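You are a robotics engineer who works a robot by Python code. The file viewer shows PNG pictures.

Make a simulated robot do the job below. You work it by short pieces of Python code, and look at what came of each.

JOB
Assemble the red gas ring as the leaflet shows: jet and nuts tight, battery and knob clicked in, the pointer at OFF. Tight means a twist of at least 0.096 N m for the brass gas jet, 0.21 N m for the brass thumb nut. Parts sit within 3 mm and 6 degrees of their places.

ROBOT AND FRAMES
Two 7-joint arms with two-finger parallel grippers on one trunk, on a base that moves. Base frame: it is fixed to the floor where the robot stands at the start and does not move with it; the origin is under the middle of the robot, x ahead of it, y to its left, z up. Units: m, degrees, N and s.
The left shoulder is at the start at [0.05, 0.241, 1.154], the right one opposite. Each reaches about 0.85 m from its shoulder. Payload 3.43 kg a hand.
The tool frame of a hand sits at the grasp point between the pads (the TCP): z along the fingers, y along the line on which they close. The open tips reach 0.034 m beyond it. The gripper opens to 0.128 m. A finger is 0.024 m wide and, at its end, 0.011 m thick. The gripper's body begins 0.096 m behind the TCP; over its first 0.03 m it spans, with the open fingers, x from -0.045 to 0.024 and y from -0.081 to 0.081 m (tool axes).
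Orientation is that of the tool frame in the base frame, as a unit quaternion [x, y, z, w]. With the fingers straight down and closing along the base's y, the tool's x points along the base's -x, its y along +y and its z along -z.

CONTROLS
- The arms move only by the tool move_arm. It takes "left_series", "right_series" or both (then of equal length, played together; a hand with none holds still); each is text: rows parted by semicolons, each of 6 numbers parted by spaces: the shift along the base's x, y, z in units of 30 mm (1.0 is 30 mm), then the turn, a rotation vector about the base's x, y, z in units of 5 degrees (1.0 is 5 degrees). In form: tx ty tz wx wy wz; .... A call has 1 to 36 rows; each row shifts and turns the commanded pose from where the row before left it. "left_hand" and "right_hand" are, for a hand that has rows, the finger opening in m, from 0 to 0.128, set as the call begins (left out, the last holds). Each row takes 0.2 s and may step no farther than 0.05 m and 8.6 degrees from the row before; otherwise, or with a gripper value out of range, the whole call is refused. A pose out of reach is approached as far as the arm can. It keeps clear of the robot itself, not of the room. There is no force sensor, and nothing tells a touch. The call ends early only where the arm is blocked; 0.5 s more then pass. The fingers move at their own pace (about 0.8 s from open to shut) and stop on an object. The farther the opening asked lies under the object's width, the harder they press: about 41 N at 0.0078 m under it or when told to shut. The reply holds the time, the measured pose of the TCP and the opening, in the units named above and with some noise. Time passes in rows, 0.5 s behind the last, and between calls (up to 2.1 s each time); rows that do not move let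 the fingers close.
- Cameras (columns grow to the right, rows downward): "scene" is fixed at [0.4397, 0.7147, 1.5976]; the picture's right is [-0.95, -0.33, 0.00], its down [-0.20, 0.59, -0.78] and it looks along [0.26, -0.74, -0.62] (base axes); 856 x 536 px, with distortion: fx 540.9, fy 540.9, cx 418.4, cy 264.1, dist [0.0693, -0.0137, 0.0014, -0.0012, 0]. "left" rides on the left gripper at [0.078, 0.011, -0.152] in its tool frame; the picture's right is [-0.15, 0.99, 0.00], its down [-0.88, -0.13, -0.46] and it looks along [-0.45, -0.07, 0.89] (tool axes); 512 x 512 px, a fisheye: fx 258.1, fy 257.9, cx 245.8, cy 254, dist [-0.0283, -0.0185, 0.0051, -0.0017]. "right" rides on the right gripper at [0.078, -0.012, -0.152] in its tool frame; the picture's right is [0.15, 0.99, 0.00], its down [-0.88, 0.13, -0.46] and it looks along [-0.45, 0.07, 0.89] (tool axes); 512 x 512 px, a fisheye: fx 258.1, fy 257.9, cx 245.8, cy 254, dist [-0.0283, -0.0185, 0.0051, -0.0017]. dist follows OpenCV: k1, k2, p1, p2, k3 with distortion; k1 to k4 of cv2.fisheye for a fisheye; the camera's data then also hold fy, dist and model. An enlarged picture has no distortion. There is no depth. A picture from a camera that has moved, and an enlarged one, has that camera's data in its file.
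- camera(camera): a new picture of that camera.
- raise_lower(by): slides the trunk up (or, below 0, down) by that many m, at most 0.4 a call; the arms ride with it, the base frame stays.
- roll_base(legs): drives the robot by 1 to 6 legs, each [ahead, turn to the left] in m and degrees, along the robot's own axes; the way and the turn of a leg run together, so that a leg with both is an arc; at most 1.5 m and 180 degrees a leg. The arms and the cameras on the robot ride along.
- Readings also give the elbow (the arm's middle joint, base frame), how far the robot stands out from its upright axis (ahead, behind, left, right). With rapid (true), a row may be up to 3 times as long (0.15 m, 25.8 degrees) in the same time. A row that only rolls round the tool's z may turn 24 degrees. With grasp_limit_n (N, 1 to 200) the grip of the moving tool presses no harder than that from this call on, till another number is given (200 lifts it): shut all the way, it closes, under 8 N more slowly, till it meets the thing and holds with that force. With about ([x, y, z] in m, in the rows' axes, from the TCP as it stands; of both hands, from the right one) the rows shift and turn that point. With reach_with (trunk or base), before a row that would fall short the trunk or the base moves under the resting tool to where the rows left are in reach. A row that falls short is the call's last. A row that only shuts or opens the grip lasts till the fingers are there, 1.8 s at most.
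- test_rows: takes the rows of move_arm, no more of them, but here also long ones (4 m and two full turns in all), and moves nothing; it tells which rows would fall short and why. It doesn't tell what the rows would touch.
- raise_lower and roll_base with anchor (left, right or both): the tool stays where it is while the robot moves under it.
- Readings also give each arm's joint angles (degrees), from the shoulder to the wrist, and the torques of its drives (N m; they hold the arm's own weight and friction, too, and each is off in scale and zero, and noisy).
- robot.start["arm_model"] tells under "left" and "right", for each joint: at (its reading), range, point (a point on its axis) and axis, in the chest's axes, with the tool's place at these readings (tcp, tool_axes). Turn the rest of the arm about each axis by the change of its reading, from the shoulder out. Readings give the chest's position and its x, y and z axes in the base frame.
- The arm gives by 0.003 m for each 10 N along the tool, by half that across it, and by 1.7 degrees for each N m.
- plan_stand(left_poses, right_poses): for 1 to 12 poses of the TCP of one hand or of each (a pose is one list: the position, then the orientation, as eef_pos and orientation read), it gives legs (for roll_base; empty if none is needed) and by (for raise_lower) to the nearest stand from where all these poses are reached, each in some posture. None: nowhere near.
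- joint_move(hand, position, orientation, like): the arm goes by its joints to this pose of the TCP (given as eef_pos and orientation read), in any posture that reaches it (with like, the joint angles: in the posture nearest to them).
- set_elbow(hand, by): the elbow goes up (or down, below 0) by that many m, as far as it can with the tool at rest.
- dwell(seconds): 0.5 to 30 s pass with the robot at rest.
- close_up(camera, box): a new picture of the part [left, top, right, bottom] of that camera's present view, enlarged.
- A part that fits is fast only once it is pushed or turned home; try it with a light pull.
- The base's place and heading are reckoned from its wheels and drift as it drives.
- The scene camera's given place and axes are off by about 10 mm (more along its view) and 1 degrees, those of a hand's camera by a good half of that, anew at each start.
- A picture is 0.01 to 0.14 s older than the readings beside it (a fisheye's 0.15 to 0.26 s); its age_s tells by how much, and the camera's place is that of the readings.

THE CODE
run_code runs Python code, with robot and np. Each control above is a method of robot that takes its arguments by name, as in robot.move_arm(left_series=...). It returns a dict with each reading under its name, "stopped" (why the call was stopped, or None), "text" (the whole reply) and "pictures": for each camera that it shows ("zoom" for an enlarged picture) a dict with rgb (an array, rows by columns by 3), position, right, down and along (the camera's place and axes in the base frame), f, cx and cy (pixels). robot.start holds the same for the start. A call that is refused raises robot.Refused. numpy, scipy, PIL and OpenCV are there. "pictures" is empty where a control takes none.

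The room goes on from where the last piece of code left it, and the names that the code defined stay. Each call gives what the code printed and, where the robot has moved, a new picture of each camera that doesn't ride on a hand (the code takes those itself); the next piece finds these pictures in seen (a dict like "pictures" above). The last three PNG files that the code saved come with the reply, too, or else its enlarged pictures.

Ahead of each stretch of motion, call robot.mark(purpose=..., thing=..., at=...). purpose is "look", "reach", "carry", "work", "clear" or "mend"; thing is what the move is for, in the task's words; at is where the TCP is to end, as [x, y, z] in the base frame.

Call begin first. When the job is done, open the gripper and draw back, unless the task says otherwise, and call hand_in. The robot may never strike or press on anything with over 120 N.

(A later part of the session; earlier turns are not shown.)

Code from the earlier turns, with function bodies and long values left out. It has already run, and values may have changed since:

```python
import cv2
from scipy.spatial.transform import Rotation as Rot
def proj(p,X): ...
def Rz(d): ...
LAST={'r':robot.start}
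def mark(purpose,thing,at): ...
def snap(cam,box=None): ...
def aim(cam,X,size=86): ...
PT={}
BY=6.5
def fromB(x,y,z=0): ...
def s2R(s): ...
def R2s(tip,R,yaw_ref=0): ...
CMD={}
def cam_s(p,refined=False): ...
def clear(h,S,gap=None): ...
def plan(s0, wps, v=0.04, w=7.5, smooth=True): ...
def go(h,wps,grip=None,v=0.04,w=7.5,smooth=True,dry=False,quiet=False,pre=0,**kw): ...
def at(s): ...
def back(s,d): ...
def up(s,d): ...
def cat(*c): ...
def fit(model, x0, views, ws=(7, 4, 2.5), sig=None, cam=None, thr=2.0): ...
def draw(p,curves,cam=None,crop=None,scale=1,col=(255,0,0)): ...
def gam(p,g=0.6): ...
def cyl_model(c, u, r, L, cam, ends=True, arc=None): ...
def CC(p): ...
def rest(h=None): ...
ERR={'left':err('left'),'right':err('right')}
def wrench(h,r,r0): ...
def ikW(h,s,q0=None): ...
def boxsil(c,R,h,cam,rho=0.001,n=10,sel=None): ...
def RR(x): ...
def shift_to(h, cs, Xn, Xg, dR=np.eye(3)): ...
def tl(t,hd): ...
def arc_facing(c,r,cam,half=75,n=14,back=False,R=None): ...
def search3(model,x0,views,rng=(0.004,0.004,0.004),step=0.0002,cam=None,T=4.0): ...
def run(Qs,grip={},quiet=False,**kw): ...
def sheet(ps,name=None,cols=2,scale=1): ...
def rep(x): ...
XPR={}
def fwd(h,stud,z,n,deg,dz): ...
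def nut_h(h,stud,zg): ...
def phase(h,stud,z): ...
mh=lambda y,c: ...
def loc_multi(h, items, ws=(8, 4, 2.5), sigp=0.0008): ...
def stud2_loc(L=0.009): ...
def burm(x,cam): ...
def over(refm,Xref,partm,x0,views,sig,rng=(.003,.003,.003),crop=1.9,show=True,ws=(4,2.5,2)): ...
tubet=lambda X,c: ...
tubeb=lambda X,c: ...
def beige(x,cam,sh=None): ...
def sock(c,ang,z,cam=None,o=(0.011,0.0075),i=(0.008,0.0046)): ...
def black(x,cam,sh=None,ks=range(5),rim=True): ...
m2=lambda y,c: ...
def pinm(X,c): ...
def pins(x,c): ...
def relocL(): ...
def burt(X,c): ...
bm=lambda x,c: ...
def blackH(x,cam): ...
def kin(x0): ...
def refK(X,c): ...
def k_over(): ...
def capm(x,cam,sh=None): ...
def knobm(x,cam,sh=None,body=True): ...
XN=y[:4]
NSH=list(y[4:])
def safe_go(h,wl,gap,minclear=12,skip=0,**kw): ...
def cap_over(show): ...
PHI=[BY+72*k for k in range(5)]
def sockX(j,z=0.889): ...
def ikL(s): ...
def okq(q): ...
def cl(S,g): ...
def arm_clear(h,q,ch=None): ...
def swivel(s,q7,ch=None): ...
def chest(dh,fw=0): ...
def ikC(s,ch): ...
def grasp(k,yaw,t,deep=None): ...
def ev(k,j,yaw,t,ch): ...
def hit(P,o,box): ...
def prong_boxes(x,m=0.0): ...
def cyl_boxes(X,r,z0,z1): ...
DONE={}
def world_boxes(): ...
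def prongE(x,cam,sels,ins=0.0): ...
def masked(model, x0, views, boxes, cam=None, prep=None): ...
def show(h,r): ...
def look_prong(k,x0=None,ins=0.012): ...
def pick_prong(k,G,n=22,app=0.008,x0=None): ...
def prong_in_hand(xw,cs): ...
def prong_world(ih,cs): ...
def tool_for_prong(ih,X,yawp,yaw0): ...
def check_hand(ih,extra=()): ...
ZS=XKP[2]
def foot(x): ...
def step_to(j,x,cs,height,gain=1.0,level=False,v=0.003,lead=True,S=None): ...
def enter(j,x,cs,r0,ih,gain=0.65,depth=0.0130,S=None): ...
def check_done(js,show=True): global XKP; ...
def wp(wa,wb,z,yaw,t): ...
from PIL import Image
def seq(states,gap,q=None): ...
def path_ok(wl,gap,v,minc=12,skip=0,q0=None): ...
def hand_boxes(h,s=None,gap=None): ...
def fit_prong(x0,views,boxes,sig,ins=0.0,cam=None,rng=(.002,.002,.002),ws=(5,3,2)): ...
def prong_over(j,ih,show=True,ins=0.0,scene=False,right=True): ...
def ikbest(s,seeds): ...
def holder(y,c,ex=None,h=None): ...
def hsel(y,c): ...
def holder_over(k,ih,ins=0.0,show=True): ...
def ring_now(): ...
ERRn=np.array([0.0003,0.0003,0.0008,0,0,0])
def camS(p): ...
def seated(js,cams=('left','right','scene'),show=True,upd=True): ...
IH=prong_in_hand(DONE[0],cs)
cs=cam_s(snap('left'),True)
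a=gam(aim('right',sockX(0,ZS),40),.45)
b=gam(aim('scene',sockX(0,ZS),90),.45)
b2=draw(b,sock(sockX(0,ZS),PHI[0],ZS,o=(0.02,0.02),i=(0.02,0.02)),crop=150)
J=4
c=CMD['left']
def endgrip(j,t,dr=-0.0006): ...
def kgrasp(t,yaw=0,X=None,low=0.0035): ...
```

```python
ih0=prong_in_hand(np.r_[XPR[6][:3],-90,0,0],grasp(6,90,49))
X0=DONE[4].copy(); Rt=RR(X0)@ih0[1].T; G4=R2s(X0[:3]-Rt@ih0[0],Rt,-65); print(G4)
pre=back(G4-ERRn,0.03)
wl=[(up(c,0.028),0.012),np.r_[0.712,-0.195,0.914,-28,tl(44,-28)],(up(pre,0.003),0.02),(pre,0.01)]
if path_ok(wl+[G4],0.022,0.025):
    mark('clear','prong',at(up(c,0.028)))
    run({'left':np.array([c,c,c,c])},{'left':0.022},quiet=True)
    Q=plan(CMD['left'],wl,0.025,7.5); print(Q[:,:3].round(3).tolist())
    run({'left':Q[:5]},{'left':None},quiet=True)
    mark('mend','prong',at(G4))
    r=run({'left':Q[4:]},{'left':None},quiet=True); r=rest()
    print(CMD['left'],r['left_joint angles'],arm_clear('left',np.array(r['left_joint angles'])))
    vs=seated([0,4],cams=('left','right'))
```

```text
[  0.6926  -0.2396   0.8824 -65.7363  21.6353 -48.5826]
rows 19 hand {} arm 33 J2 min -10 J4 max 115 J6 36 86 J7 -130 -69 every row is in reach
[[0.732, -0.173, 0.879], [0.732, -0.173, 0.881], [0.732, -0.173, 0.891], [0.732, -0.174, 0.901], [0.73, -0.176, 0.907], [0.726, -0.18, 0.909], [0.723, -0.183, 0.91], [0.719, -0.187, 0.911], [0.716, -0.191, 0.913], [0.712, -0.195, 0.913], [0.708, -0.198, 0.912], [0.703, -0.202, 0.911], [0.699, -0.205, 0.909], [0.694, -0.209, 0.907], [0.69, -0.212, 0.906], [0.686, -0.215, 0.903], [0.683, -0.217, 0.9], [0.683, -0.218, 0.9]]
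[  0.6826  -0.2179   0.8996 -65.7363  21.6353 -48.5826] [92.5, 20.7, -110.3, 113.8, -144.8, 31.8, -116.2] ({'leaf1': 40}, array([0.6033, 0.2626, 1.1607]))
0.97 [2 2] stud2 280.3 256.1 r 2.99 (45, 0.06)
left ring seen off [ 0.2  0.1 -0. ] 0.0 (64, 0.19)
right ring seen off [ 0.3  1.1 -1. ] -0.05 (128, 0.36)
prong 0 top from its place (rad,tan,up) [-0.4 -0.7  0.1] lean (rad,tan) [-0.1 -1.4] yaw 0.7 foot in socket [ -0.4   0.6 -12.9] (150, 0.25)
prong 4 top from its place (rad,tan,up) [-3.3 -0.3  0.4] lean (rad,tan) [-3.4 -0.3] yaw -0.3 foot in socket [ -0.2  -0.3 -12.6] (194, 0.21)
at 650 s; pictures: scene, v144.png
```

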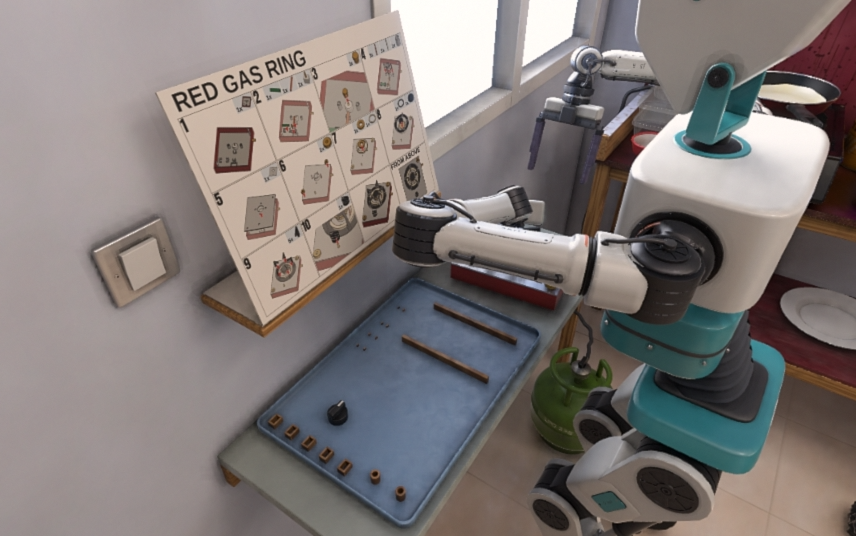

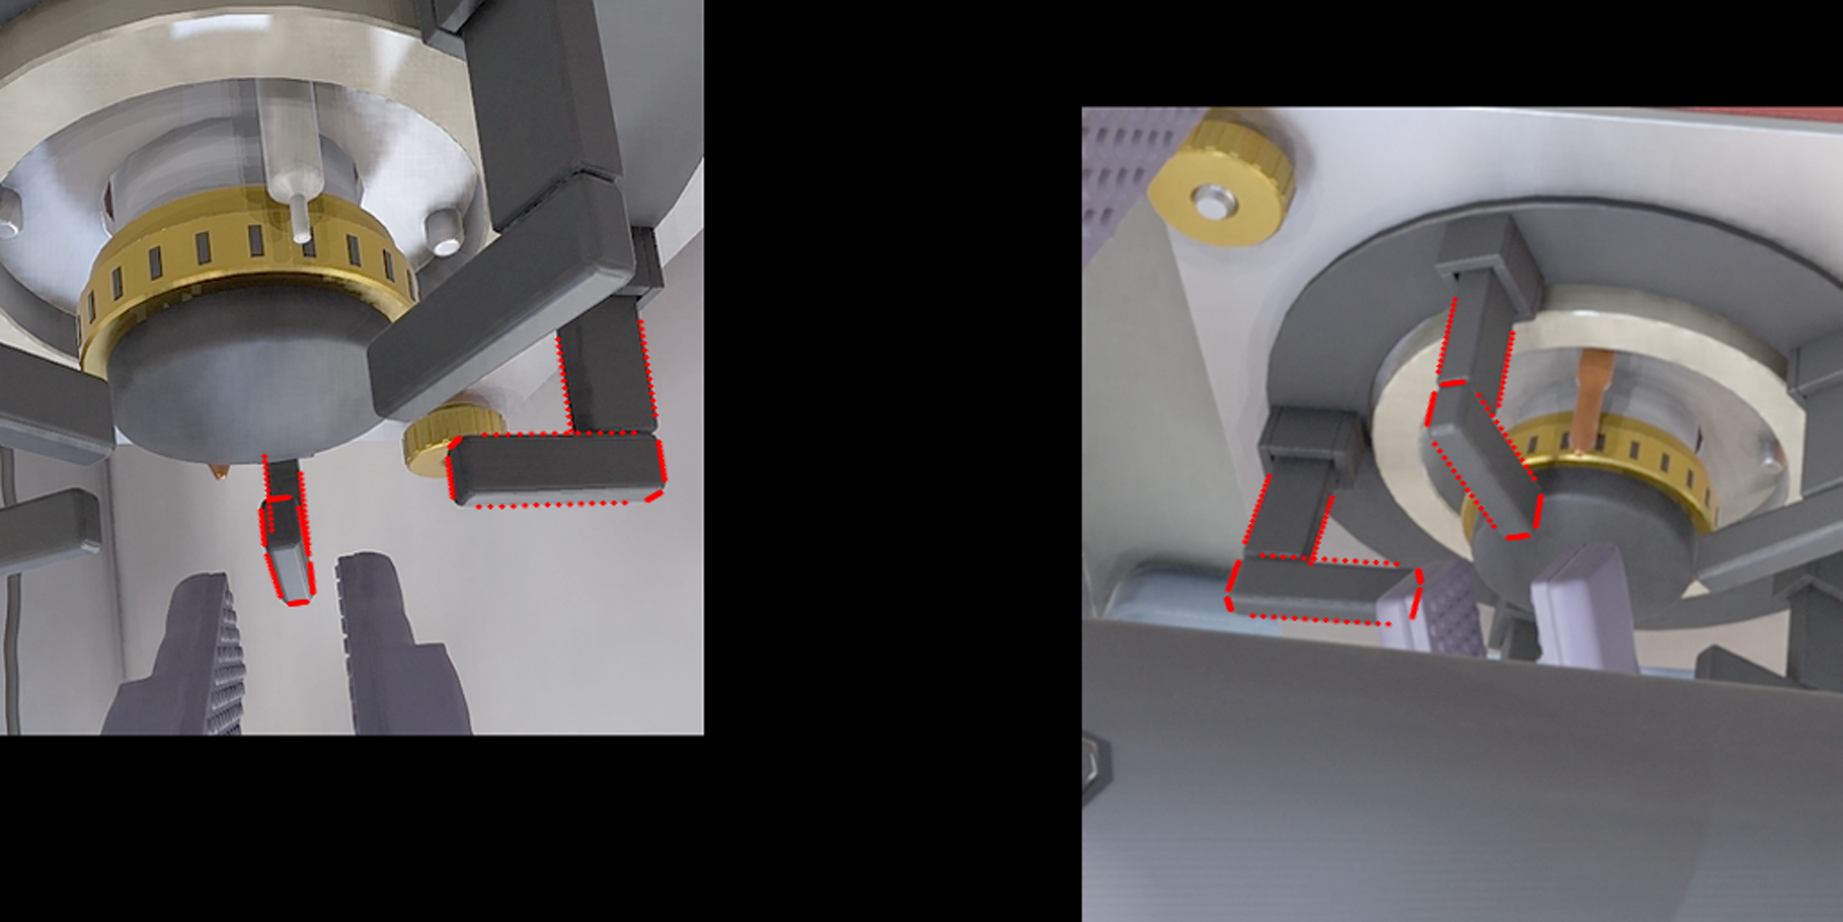

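```python
J=4; cs=cam_s(vs[0],True); cs[:3]+=vs[0]['shift']; ERR['left']=cs-CMD['left']; print(np.round(ERR['left']*[1000,1000,1000,1,1,1],1))
sg=G4.copy(); sg[:3]-=ERR['left'][:3]*0.7+0.3*ERRn[:3]
go('left',[back(sg,0.008),(sg,0.005)],v=0.011,quiet=True); r0=rest()
vs=seated([4],cams=('left','right'),show=False); cs=cam_s(vs[0],True); cs[:3]+=vs[0]['shift']; d=(cs-G4)[:3]; y=s2R(G4)[:,1]; print('off',np.round(d*1000,1),'across',round(d@y*1000,1))
c=CMD['left']; s=c.copy()
if abs(d@y)>0.0006: s[:3]-=y*(d@y)*0.7
r0=run({'left':np.array([c,s,s,s,s])},{'left':0.0},quiet=True,grasp_limit_n=16); print('gap',r0['left_finger_gap']); r0=rest()
vs=seated([4],cams=('left','right')); cs=cam_s(vs[0],True); cs[:3]+=vs[0]['shift']; IH=prong_in_hand(DONE[4],cs)
```

```text
[-0.4  0.1  0.7  0.3  0.   0. ]
0.97 [2 2] stud2 280.4 256.1 r 2.97 (43, 0.06)
left ring seen off [-0.6 -0.8 -0.2] 0.07 (24, 0.08)
right ring seen off [ 0.3  1.1 -0.9] -0.1 (133, 0.28)
prong 4 top from its place (rad,tan,up) [-3.2 -0.2  0.5] lean (rad,tan) [-3.7  0.2] yaw -0.2 foot in socket [  0.1  -0.6 -12.5] (157, 0.23)
off [-0.5 -0.2 -0.3] across -0.6
gap 0.0076
0.98 [2 2] stud2 280.4 256.2 r 2.98 (45, 0.08)
left ring seen off [-0.8 -0.6 -0.2] -0.11 (22, 0.07)
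right ring seen off [ 0.3  1.  -0.9] -0.12 (126, 0.32)
prong 4 top from its place (rad,tan,up) [-3.4 -0.4  0.2] lean (rad,tan) [-3.8 -0.3] yaw -1.2 foot in socket [ -0.1  -0.4 -12.8] (97, 0.2)
at 655 s; pictures: scene, v145.png
```

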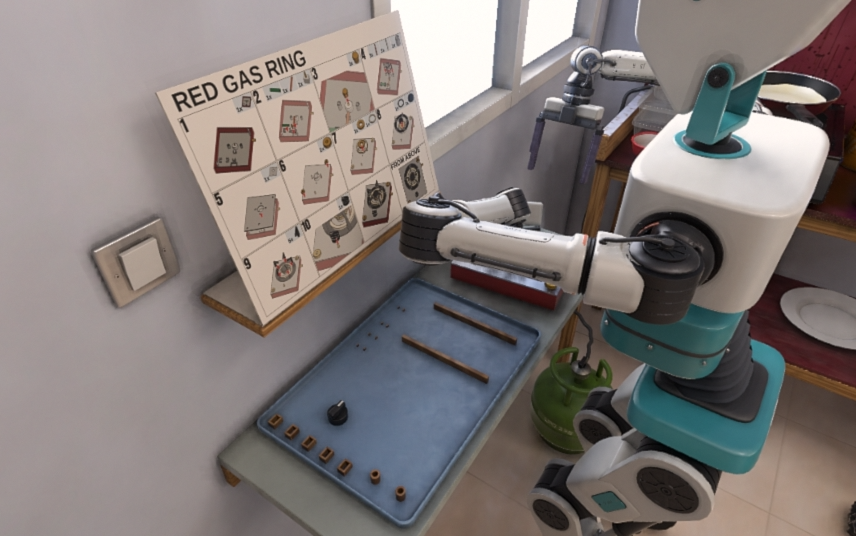

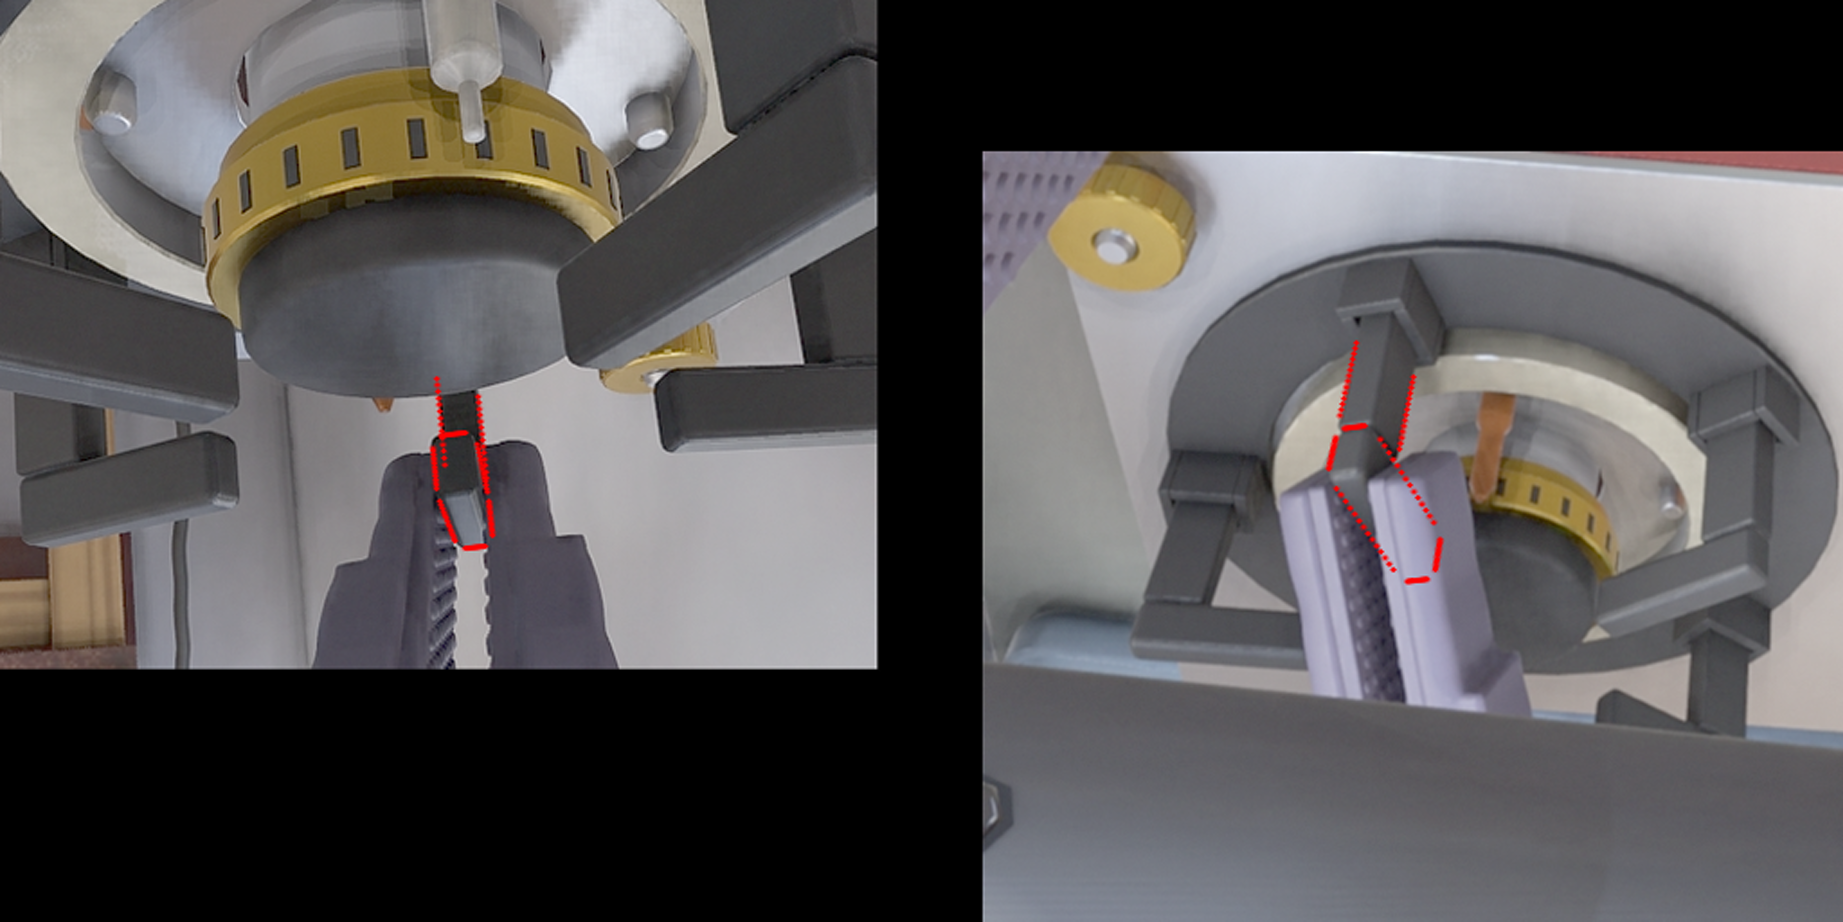

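```python
rad=Rz(PHI[4])@[1,0,0]; tan=Rz(PHI[4])@[0,1,0]; x=DONE[4]; f=foot(x); S=sockX(4,ZS)
dR=Rot.from_rotvec(tan*np.radians(4.0)).as_matrix(); print((dR@RR(x))[:,2])
s1=shift_to('left',cs,f,f-rad*0.0008+tan*0.0003+[0,0,0.0009],dR); s2=up(s1,-0.0024); print(CMD['left'],s1)
mark('mend','prong',at(s2))
r=go('left',[(s1,0.002,1.8),(s2,0.0015)],quiet=True,smooth=False); r=rest(); print(wrench('left',r,r0))
relocL(); cs=cam_s(snap('left'),True); cs[:3]+=vs[0]['shift']; DONE[4]=prong_world(IH,cs)
vs=seated([4],cams=('left','right'))
a=gam(aim('right',sockX(4,ZS),40),.45); Image.fromarray(cv2.resize(a['rgb'],(900,900),interpolation=cv2.INTER_CUBIC)).save('m4.png')
```

```text
[-0.0027 -0.0059  1.    ]
[  0.6928  -0.2398   0.8817 -65.7363  21.6353 -48.5826] [  0.6941  -0.2417   0.8829 -65.7171  19.9827 -44.9401]
[ 0.9 -0.5 -0.9]
0.97 [2 2] stud2 280.4 256.1 r 2.98 (43, 0.05)
left ring seen off [-0.2 -2.   0.1] 0.22 (32, 0.34)
right ring seen off [ 0.3  1.  -0.9] -0.14 (129, 0.29)
prong 4 top from its place (rad,tan,up) [-0.1 -0.7  0.2] lean (rad,tan) [-0.6 -1.2] yaw -1.2 foot in socket [  0.5   0.1 -12.8] (111, 0.2)
at 656 s; pictures: scene, v146.png, m4.png
```

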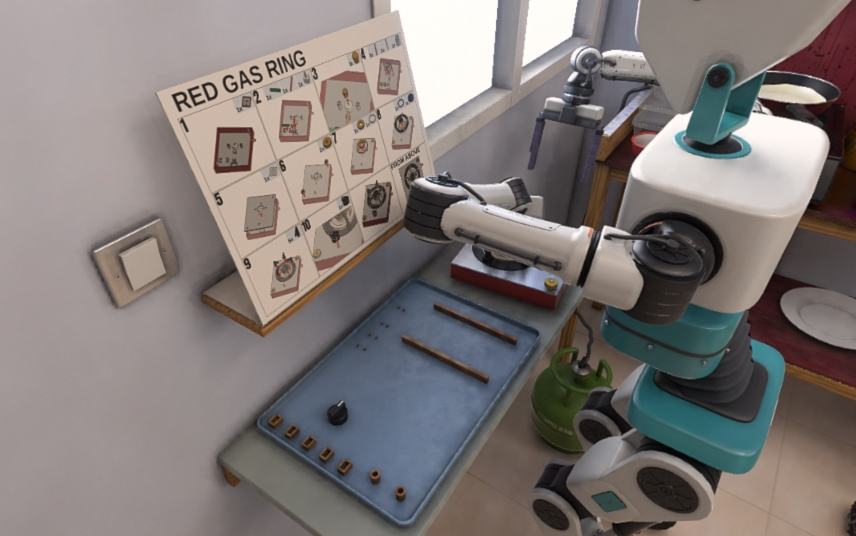

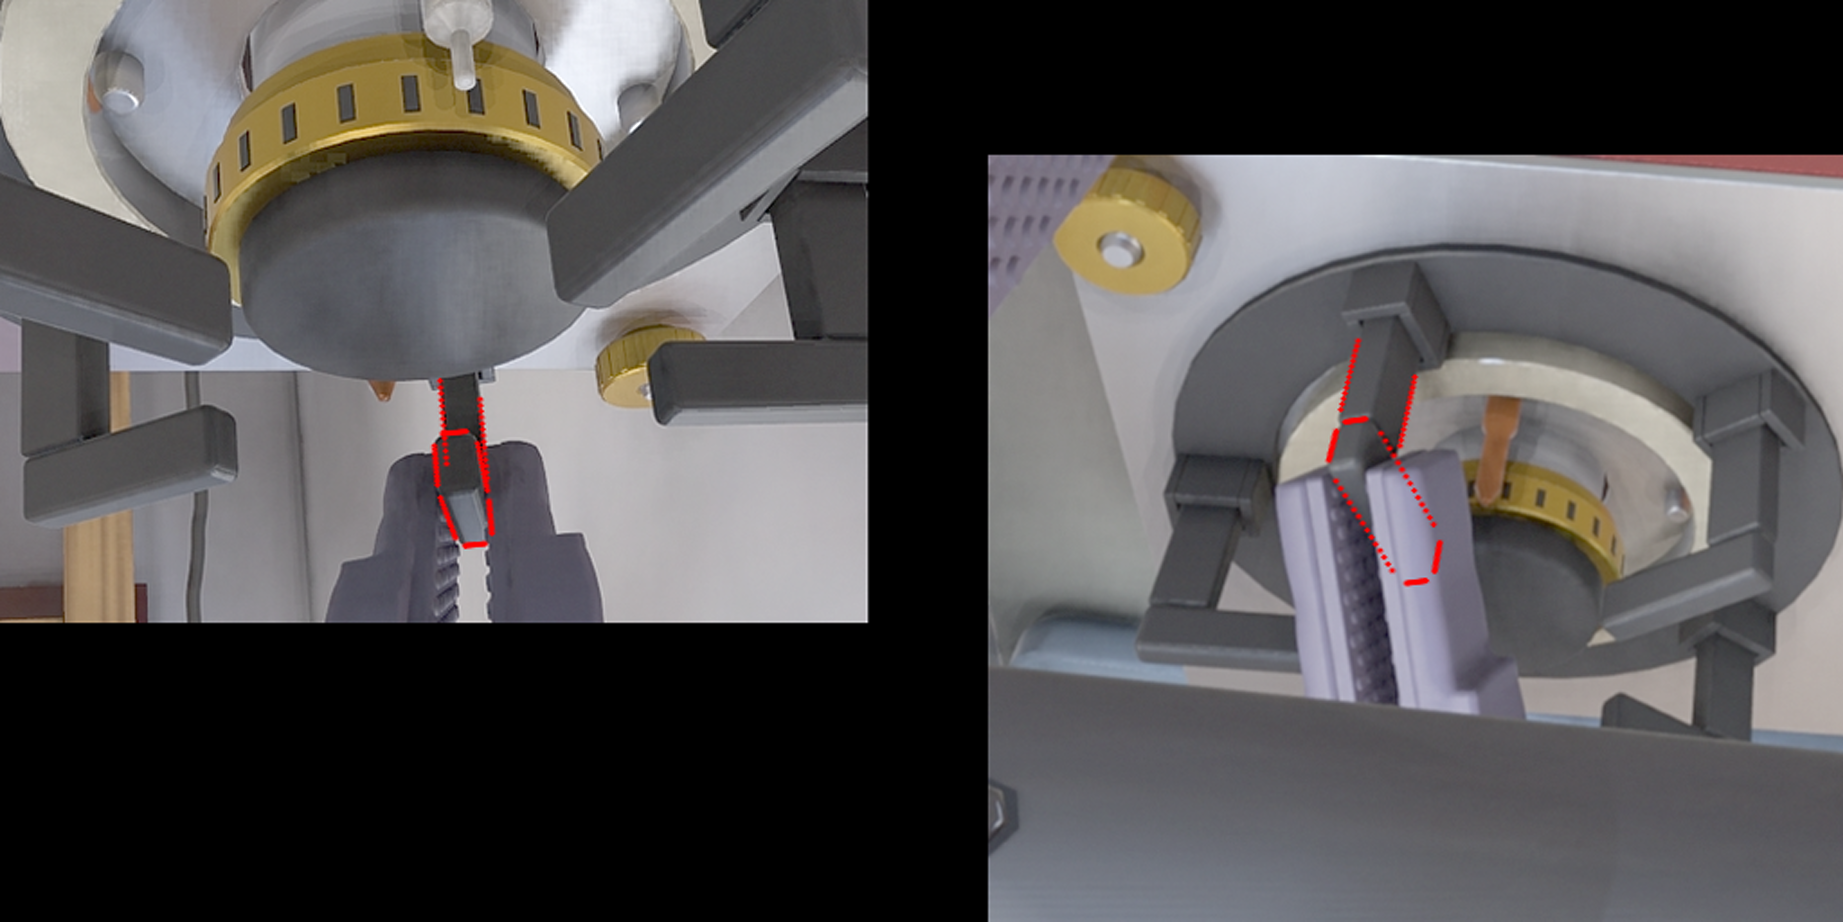

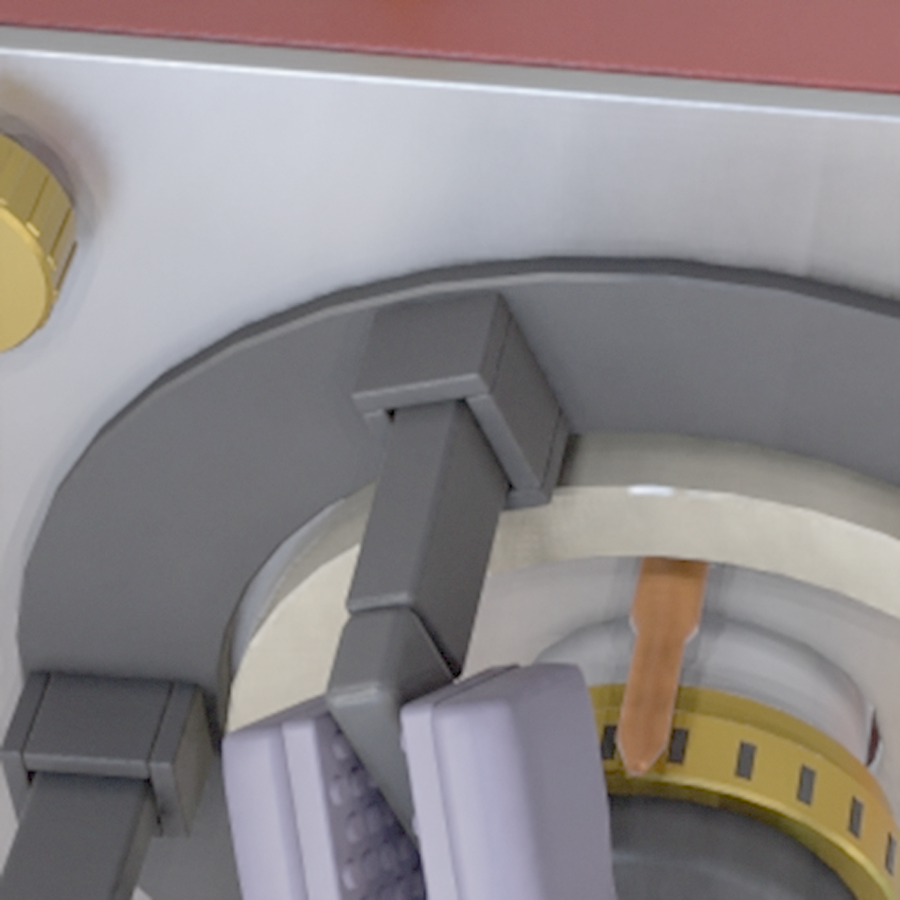

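```python
c=CMD['left']; s1=c+np.r_[-rad*0.0005+tan*0.0002+[0,0,0.0010],0,0,0]; s2=c+np.r_[-rad*0.0010+tan*0.0004+[0,0,-0.0002],0,0,0]
r=go('left',[(s1,0.001),(s2,0.001)],quiet=True,smooth=False); r=rest(); print(wrench('left',r,r0))
DONE[4][:3]+=-rad*0.001
vs=seated([4],cams=('left','right'),show=False)
a2=gam(aim('right',sockX(4,ZS),40),.45); S=sockX(4,ZS)
sheet([draw(p,sock(S,PHI[4],ZS,o=(0.02,0.02),i=(0.02,0.02)),crop=200) for p in(a,a2)],cols=2,scale=1.6)
```

```text
[ 1.  -1.  -3.2]
0.98 [2 2] stud2 280.2 255.9 r 2.98 (42, 0.07)
left ring seen off [-0.5 -0.9 -0.3] 0.0 (27, 0.16)
right ring seen off [ 0.3  1.1 -0.9] -0.15 (139, 0.34)
prong 4 top from its place (rad,tan,up) [-0.7 -0.9  0.2] lean (rad,tan) [-0.7 -1.3] yaw -1.4 foot in socket [ -0.2  -0.  -12.9] (108, 0.16)
at 658 s; pictures: scene, v147.png
```

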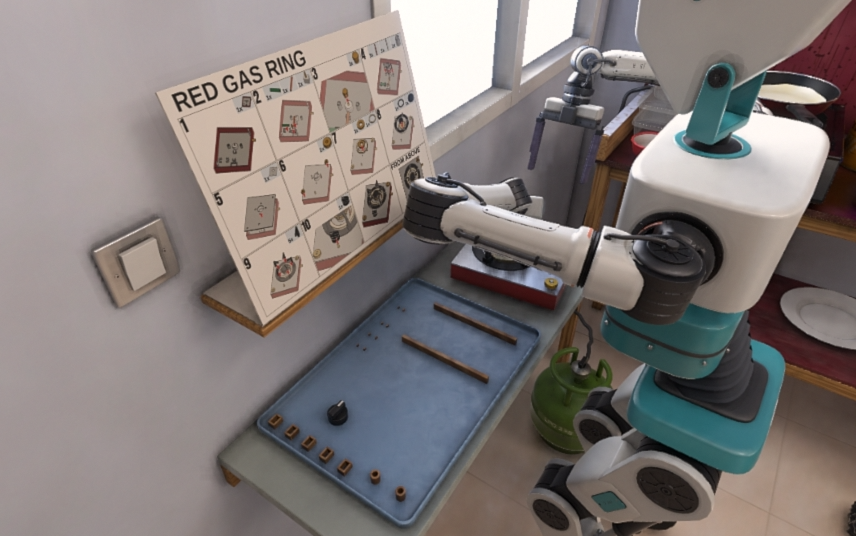

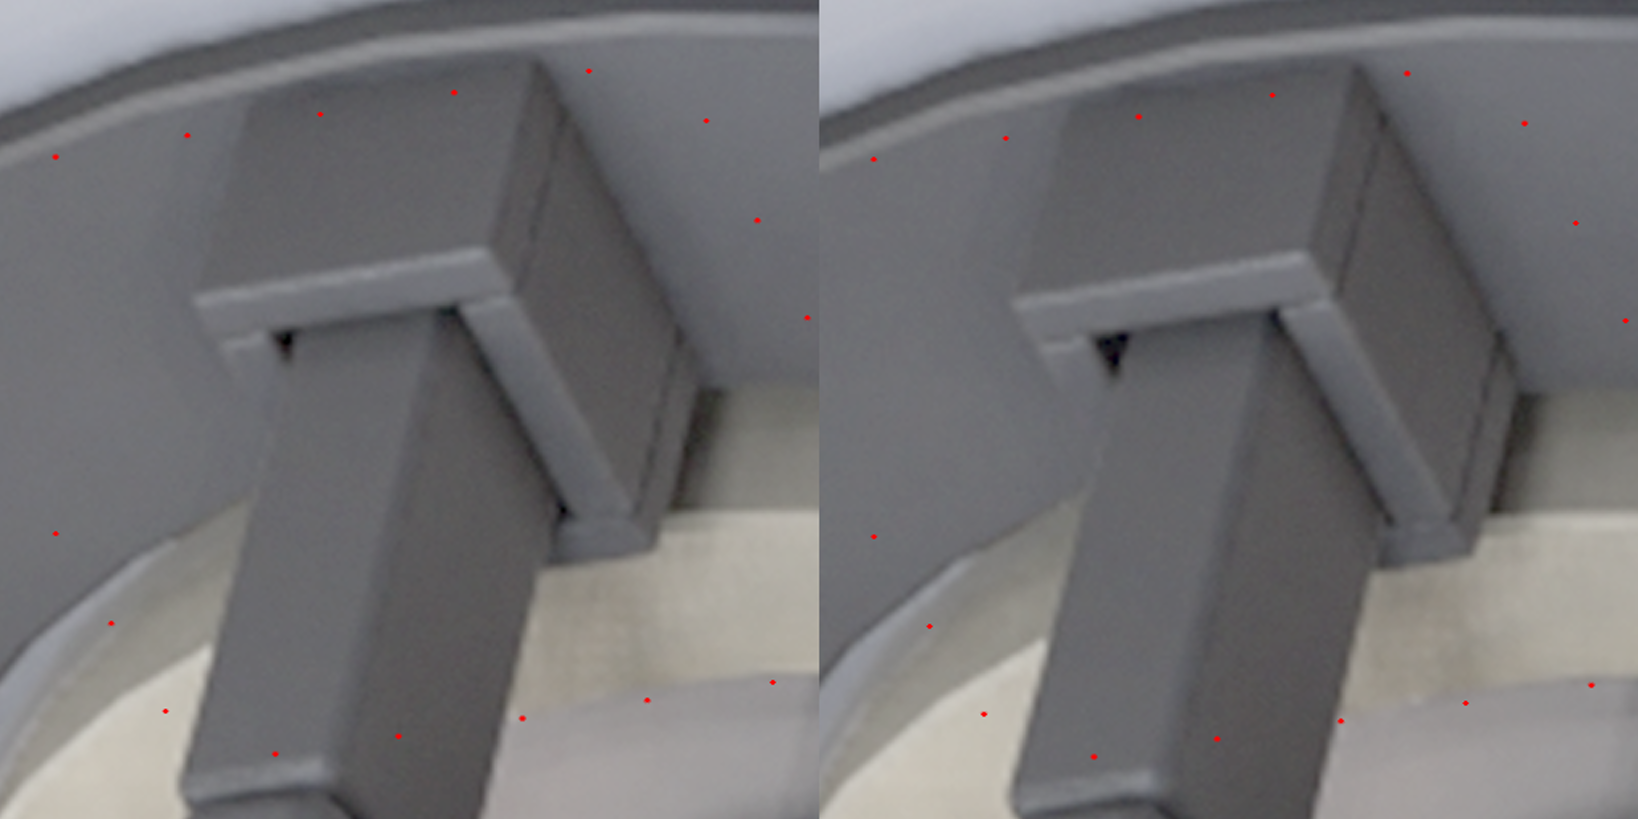

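```python
c=CMD['left']; s1=c+np.r_[-rad*0.0004+[0,0,0.0008],0,0,0]
GK=kgrasp(21); pre=back(GK-ERRn,0.04); print(GK,pre)
wl=[(up(s1,0.028),0.012),[0.682,-0.15,0.925,-50,24,-36],[0.68,0.02,0.91,-28,25,-17],[0.685,0.20,0.88,-10,23,-5],[0.69,0.35,0.85,-1,21,0],(pre,0.018)]
if path_ok(wl,0.06,0.042,skip=3):
    mark('clear','prong',at(up(c,0.028)))
    run({'left':np.array([c,s1,s1])},{'left':None},quiet=True)
    run({'left':np.array([s1,s1,s1,s1])},{'left':0.022},quiet=True)
    Q=plan(CMD['left'],wl,0.042,7.5)
    run({'left':Q[:5]},{'left':None},quiet=True); print(CMD['left'])
    mark('reach','knob',at(GK))
    r=run({'left':Q[4:]},{'left':0.06},quiet=True); r=rest()
    print(CMD['left'],r['left_joint angles'],arm_clear('left',np.array(r['left_joint angles'])))
    vs=seated([0,1,2,3,4],cams=('right','scene'))
    relocL(); a=gam(aim('left',XN[:3]-[0,0,0.012],110),.55); b=gam(aim('scene',XN[:3]-[0,0,0.012],90),.55)
    X6=np.r_[XN,0,0]
    sheet([draw(p,knobm(X6,CC(p)),crop=300) for p in(a,b)],cols=2,scale=1.5)
```

```text
[ 0.7162  0.3807  0.7925  0.     21.      0.    ] [ 0.7016  0.3804  0.8291  0.     21.      0.    ]
rows 22 hand {'shelf': 38} arm 32 J2 min 14 J4 max 135 J6 32 71 J7 -150 -115 every row is in reach
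[  0.691   -0.2182   0.912  -61.8701  20.966  -42.7519]
[ 0.7016  0.3804  0.8291  0.     21.      0.    ] [106.9, 89.7, -120.8, 113.2, -105.9, 58.6, -150.0] ({}, array([0.3358, 0.4904, 1.1502]))
0.98 [2 2] stud2 280.6 256.2 r 2.99 (46, 0.05)
right ring seen off [ 0.2  1.3 -0.8] -0.01 (128, 0.31)
scene ring seen off [-0.2  0.2 -0.1] 0.03 (160, 0.22)
prong 0 top from its place (rad,tan,up) [-0.8 -0.1  0.7] lean (rad,tan) [-0.9 -0.1] yaw 0.1 foot in socket [ -0.2   0.1 -12.4] (170, 0.19)
points per view [0, 112]
prong 1 top from its place (rad,tan,up) [-2.3 -0.7 -0.7] lean (rad,tan) [0.1 1.5] yaw 0.7 foot in socket [ -2.2  -1.8 -13.7] (93, 0.19)
prong 2 top from its place (rad,tan,up) [-0.9 -0.2  0. ] lean (rad,tan) [ 0.4 -1.2] yaw -0.9 foot in socket [ -0.8   0.9 -13. ] (129, 0.22)
prong 3 top from its place (rad,tan,up) [-1.   0.6  0.1] lean (rad,tan) [-0.1  1.2] yaw 1.0 foot in socket [ -0.6  -0.7 -13. ] (176, 0.25)
prong 4 top from its place (rad,tan,up) [-0.4 -0.1  0. ] lean (rad,tan) [ 0.5 -0.3] yaw -0.8 foot in socket [ -1.   -0.1 -13.1] (191, 0.2)
at 665 s; pictures: scene, v148.png, v149.png
```

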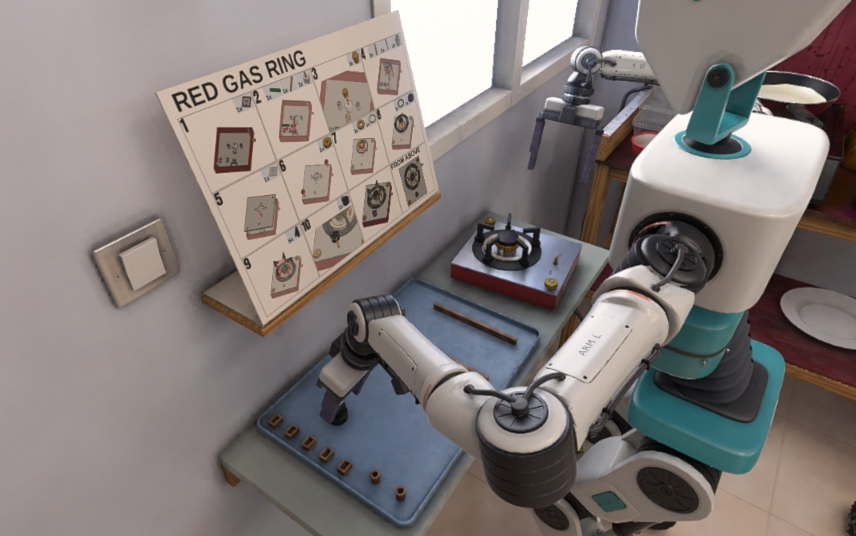

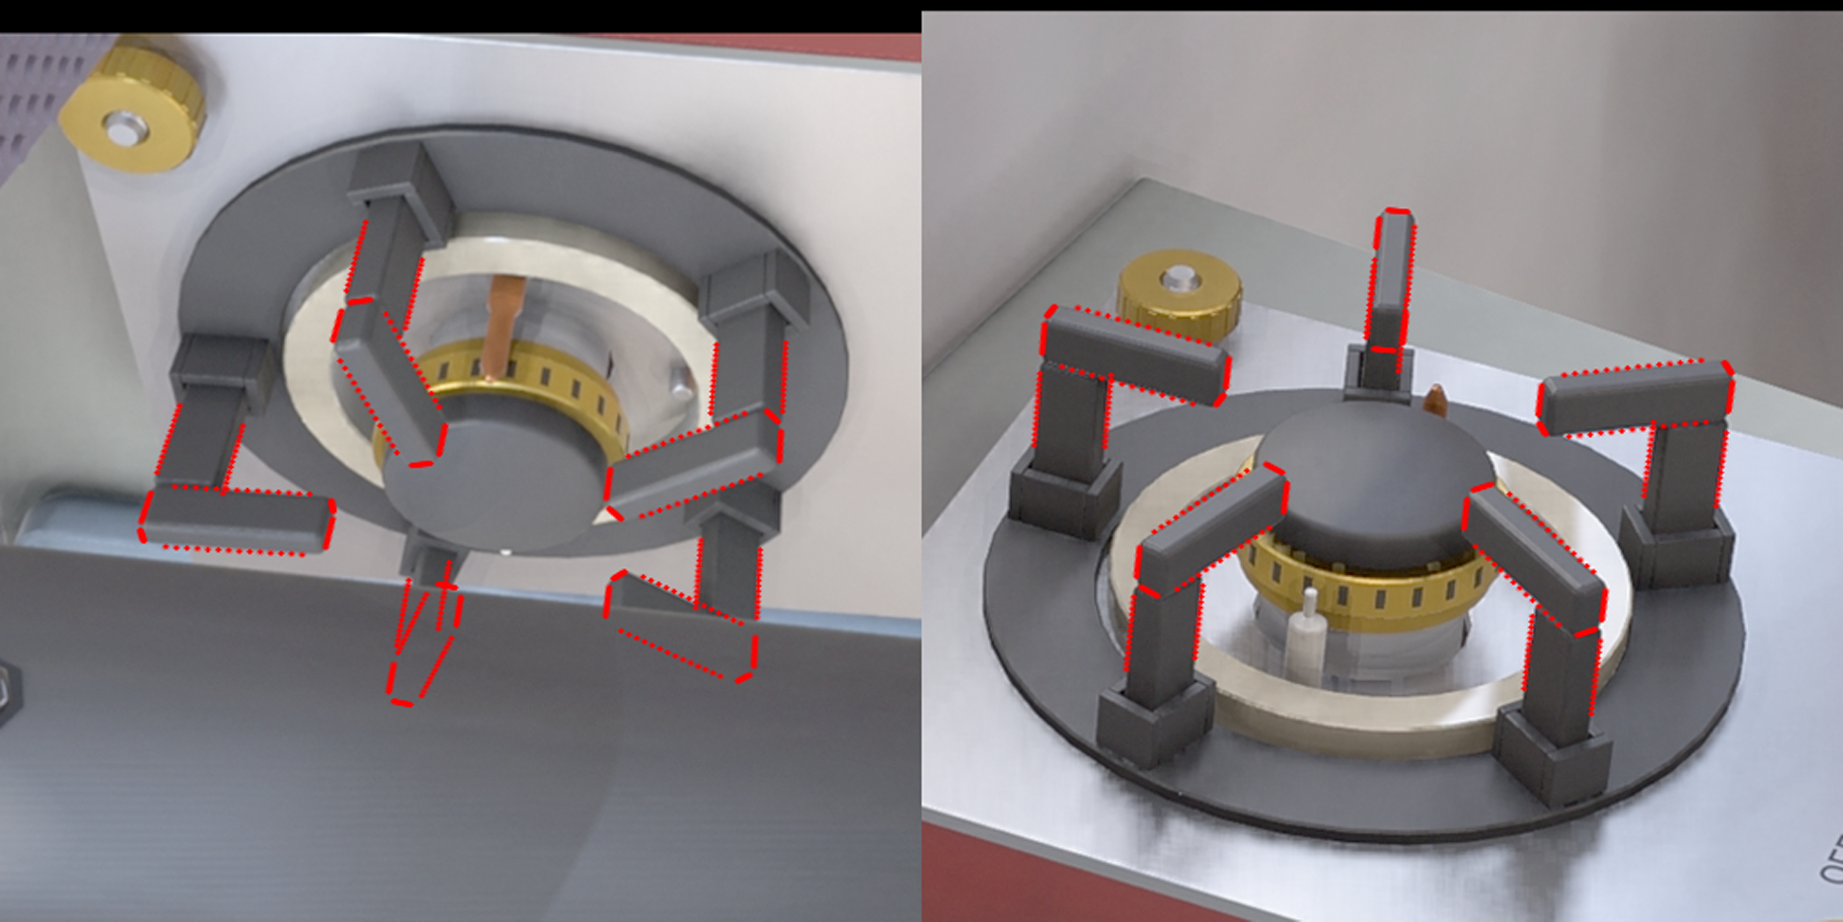

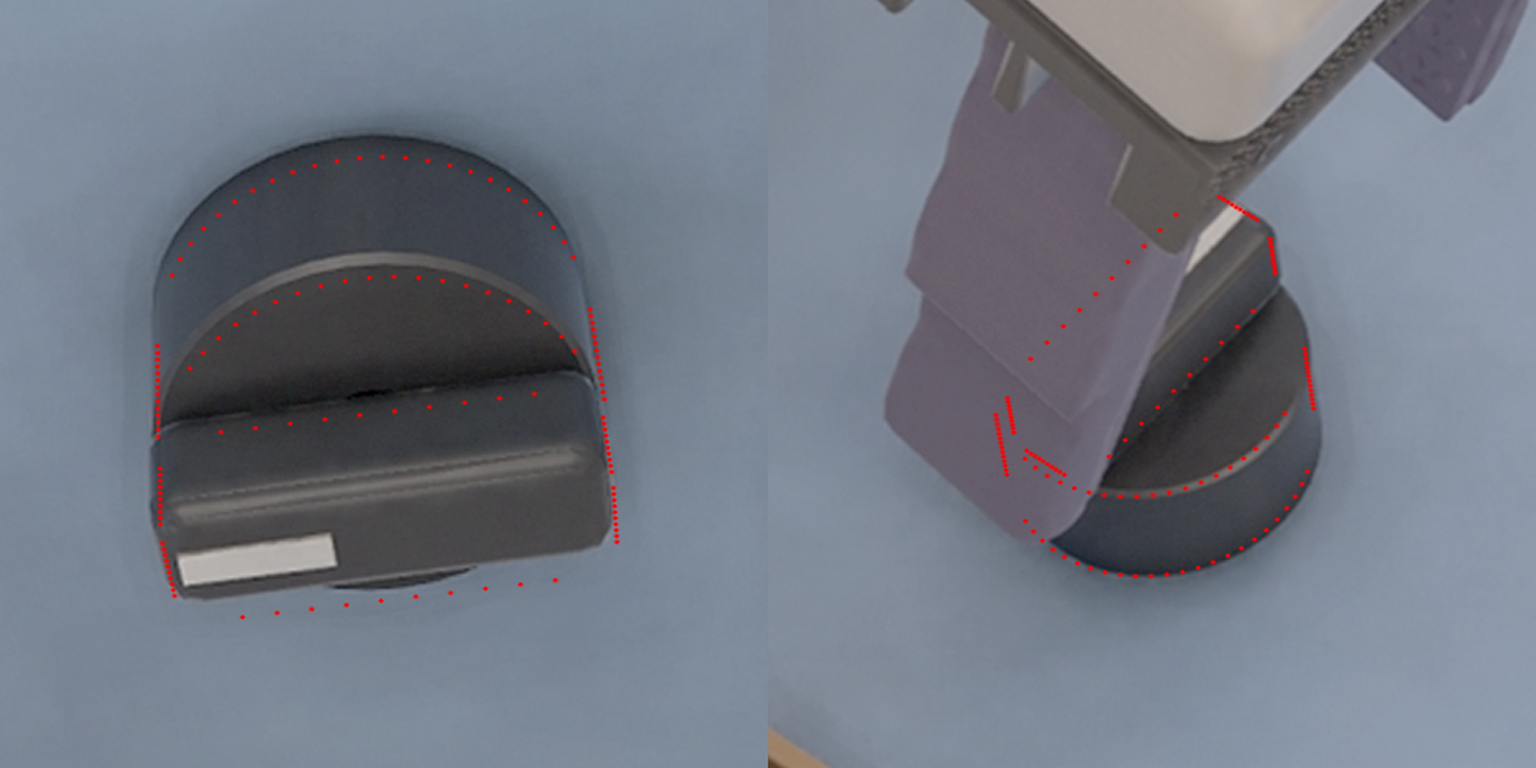

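```python
z1=robot.close_up(camera='scene',box=[300,185,400,275])['pictures']['zoom']['rgb']; z2=robot.close_up(camera='scene',box=[365,130,455,225])['pictures']['zoom']['rgb']
# plate seen from above, rectified
p=gam(aim('scene',np.r_[PT['vs2'][:2],0.8335],90),.7); c=CC(p); n=700; xs=np.linspace(-50,50,n)
X,Y=np.meshgrid(-xs,-xs); P=np.array([fromB(-118.2,-0.4,0.8335)])+(np.stack([Y.ravel(),X.ravel(),0*X.ravel()],1)/1000)@Rz(BY).T
uv=proj(c,P).reshape(n,n,2).astype(np.float32); top=cv2.remap(p['rgb'],uv[...,0],uv[...,1],cv2.INTER_CUBIC); cv2.line(top,(0,n//2),(n,n//2),(255,0,0),1); cv2.line(top,(n//2,0),(n//2,n),(255,0,0),1)
rs=lambda im:cv2.resize(im,None,fx=700/im.shape[0],fy=700/im.shape[0],interpolation=cv2.INTER_CUBIC)
Image.fromarray(np.hstack([rs(z1),rs(z2)])).save('m5.png'); Image.fromarray(top).save('m6.png')
```

```text
at 665 s; pictures: m6.png
```

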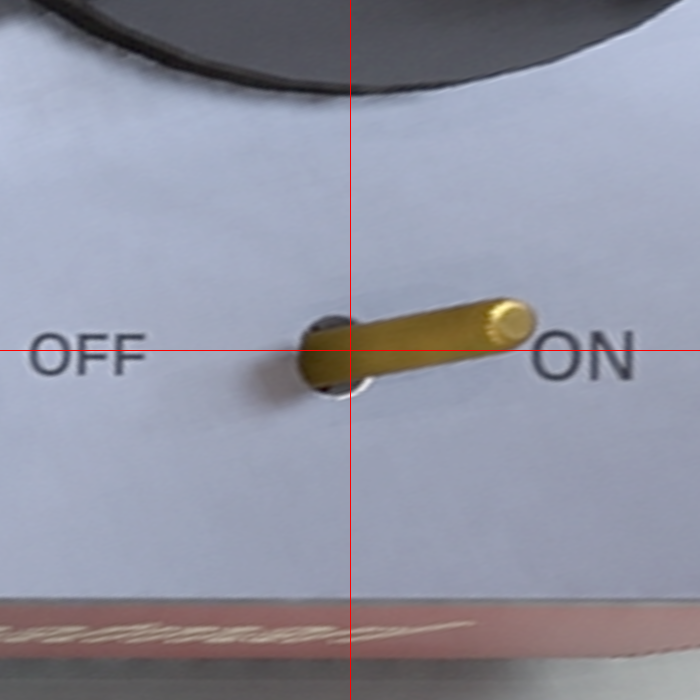

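```python
Image.fromarray(np.hstack([rs(z1),rs(z2)])[:, :2000]).save('m7.png')
```

```text
at 665 s; pictures: m7.png
```

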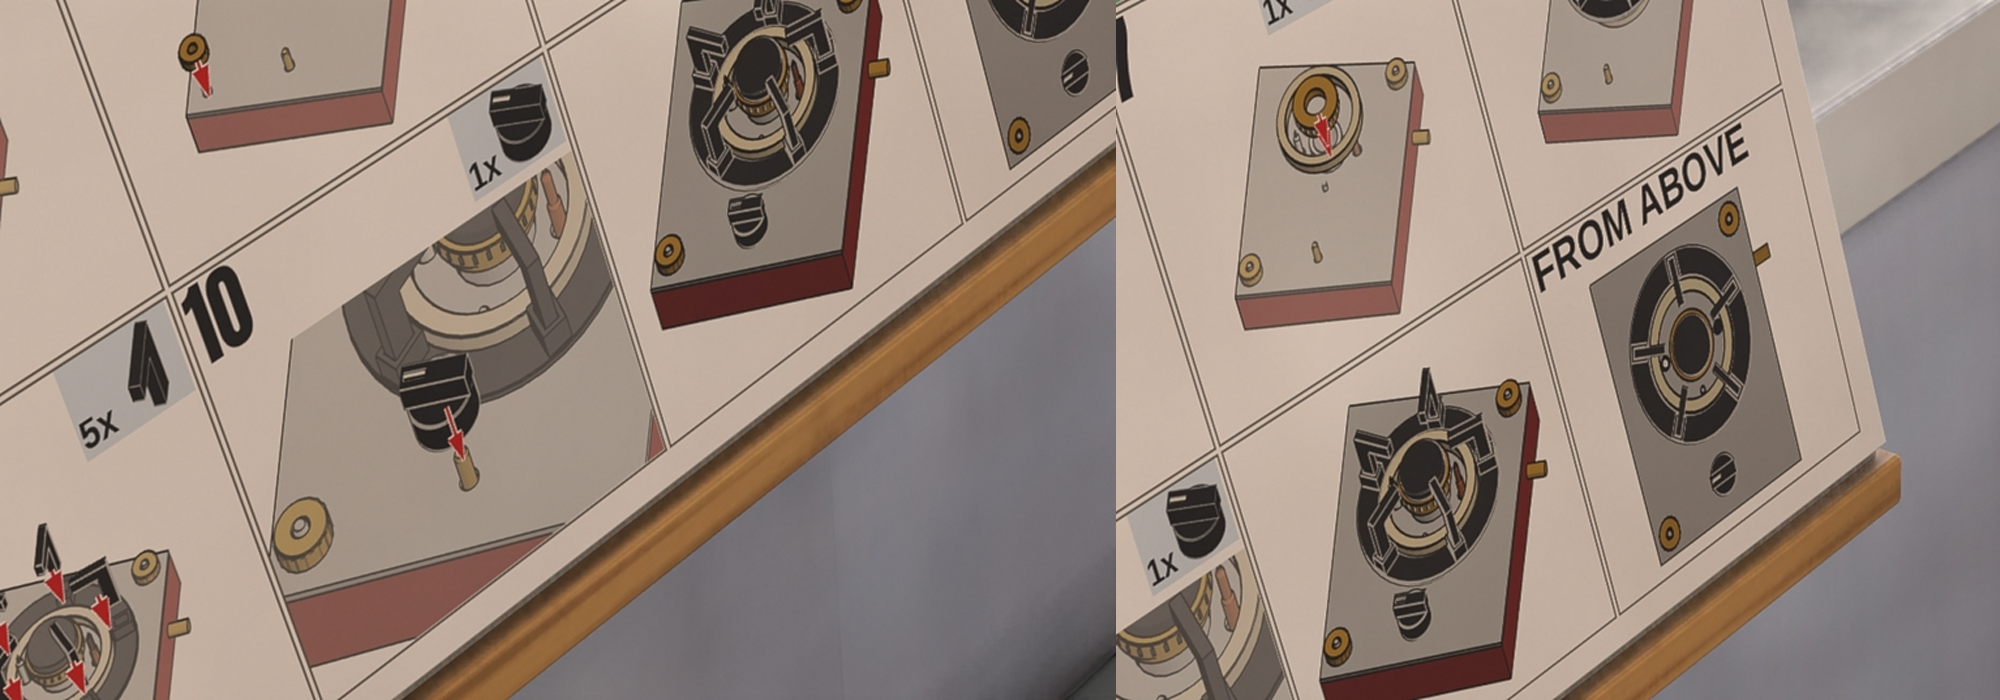

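```python
def knobE(x,c,ex):
    r,H,L,W,Hb=NSH; R=RR(x); cc=np.array(x[:3]); u=R[:,2]; h=[L/2,W/2,Hb/2]
    if ex is None:
        o=R.T@(c['position']-(cc-u*Hb/2)); S=[]
        for k in range(3):
            p,q=[m for m in range(3) if m!=k]
            for si in(-1,1):
                for sj in(-1,1):
                    if (si*o[p]>h[p])!=(sj*o[q]>h[q]) and not(k!=2 and sj<0): S.append((k,si,sj))
        return S
    return cat(boxsil(cc-u*Hb/2,R,h,c,rho=0.002,sel=ex,n=12),arc_facing(cc-u*(Hb+H-0.0003),r-0.0002,c,75,36,R=R),arc_facing(cc-u*(Hb+0.0003),r-0.0002,c,55,20,R=R),cyl_model(cc-u*(Hb+H/2),u,r,H*0.9,c))
def fit_knob(x0,views,boxes,sig,cam=None,rng=(.002,.002,.002),ws=(5,3,2)):
    m,c2=masked(knobE,x0,views,boxes,cam,prep=lambda x,c:knobE(x,c,None))
    use=[p for p in views if len(m(x0,c2(p))[0])>=6]
    x1=search3(m,x0,use,rng=rng,step=0.00025,cam=c2) if rng else x0
    x=fit(m,x1,use,ws=ws,cam=c2,sig=sig); ims=[]
    for p in use:
        P=knobE(x,c2(p),knobE(x,c2(p),None))[0]; uv=proj(c2(p),P); ims.append(draw(p,m(x,c2(p)),cam=c2,crop=max(110,int(np.ptp(uv,axis=0).max()*1.6))))
    return x,ims
xs,i1=fit_knob(X6,[b],hand_boxes('left'),[.001,.001,.0001,1,.05,.05],rng=None); print('scene',np.round((xs-X6)*[1000,1000,1000,1,1,1],1),fit.info)
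xl,i2=fit_knob(X6,[a],hand_boxes('left'),[.002,.002,.0007,1,.1,.1],rng=(.003,.003,.001)); print('hand',np.round((xl-X6)*[1000,1000,1000,1,1,1],1),fit.info)
cs=cam_s(a,True); cs[:3]-=xl[:3]-X6[:3]; ERR['left']=cs-CMD['left']; print(np.round(ERR['left']*[1000,1000,1000,1,1,1],1)); sheet(i1+i2,cols=2,scale=1.5)
```

```text
scene [-0.7 -0.2 -0.   0.4 -0.  -0. ] (61, 0.18)
hand [-2.4 -0.3  0.1 -0.  -0.  -0.6] (115, 0.12)
[ 3.2 -0.8  0.1 -0.1  0.  -0.1]
at 665 s; pictures: v150.png
```

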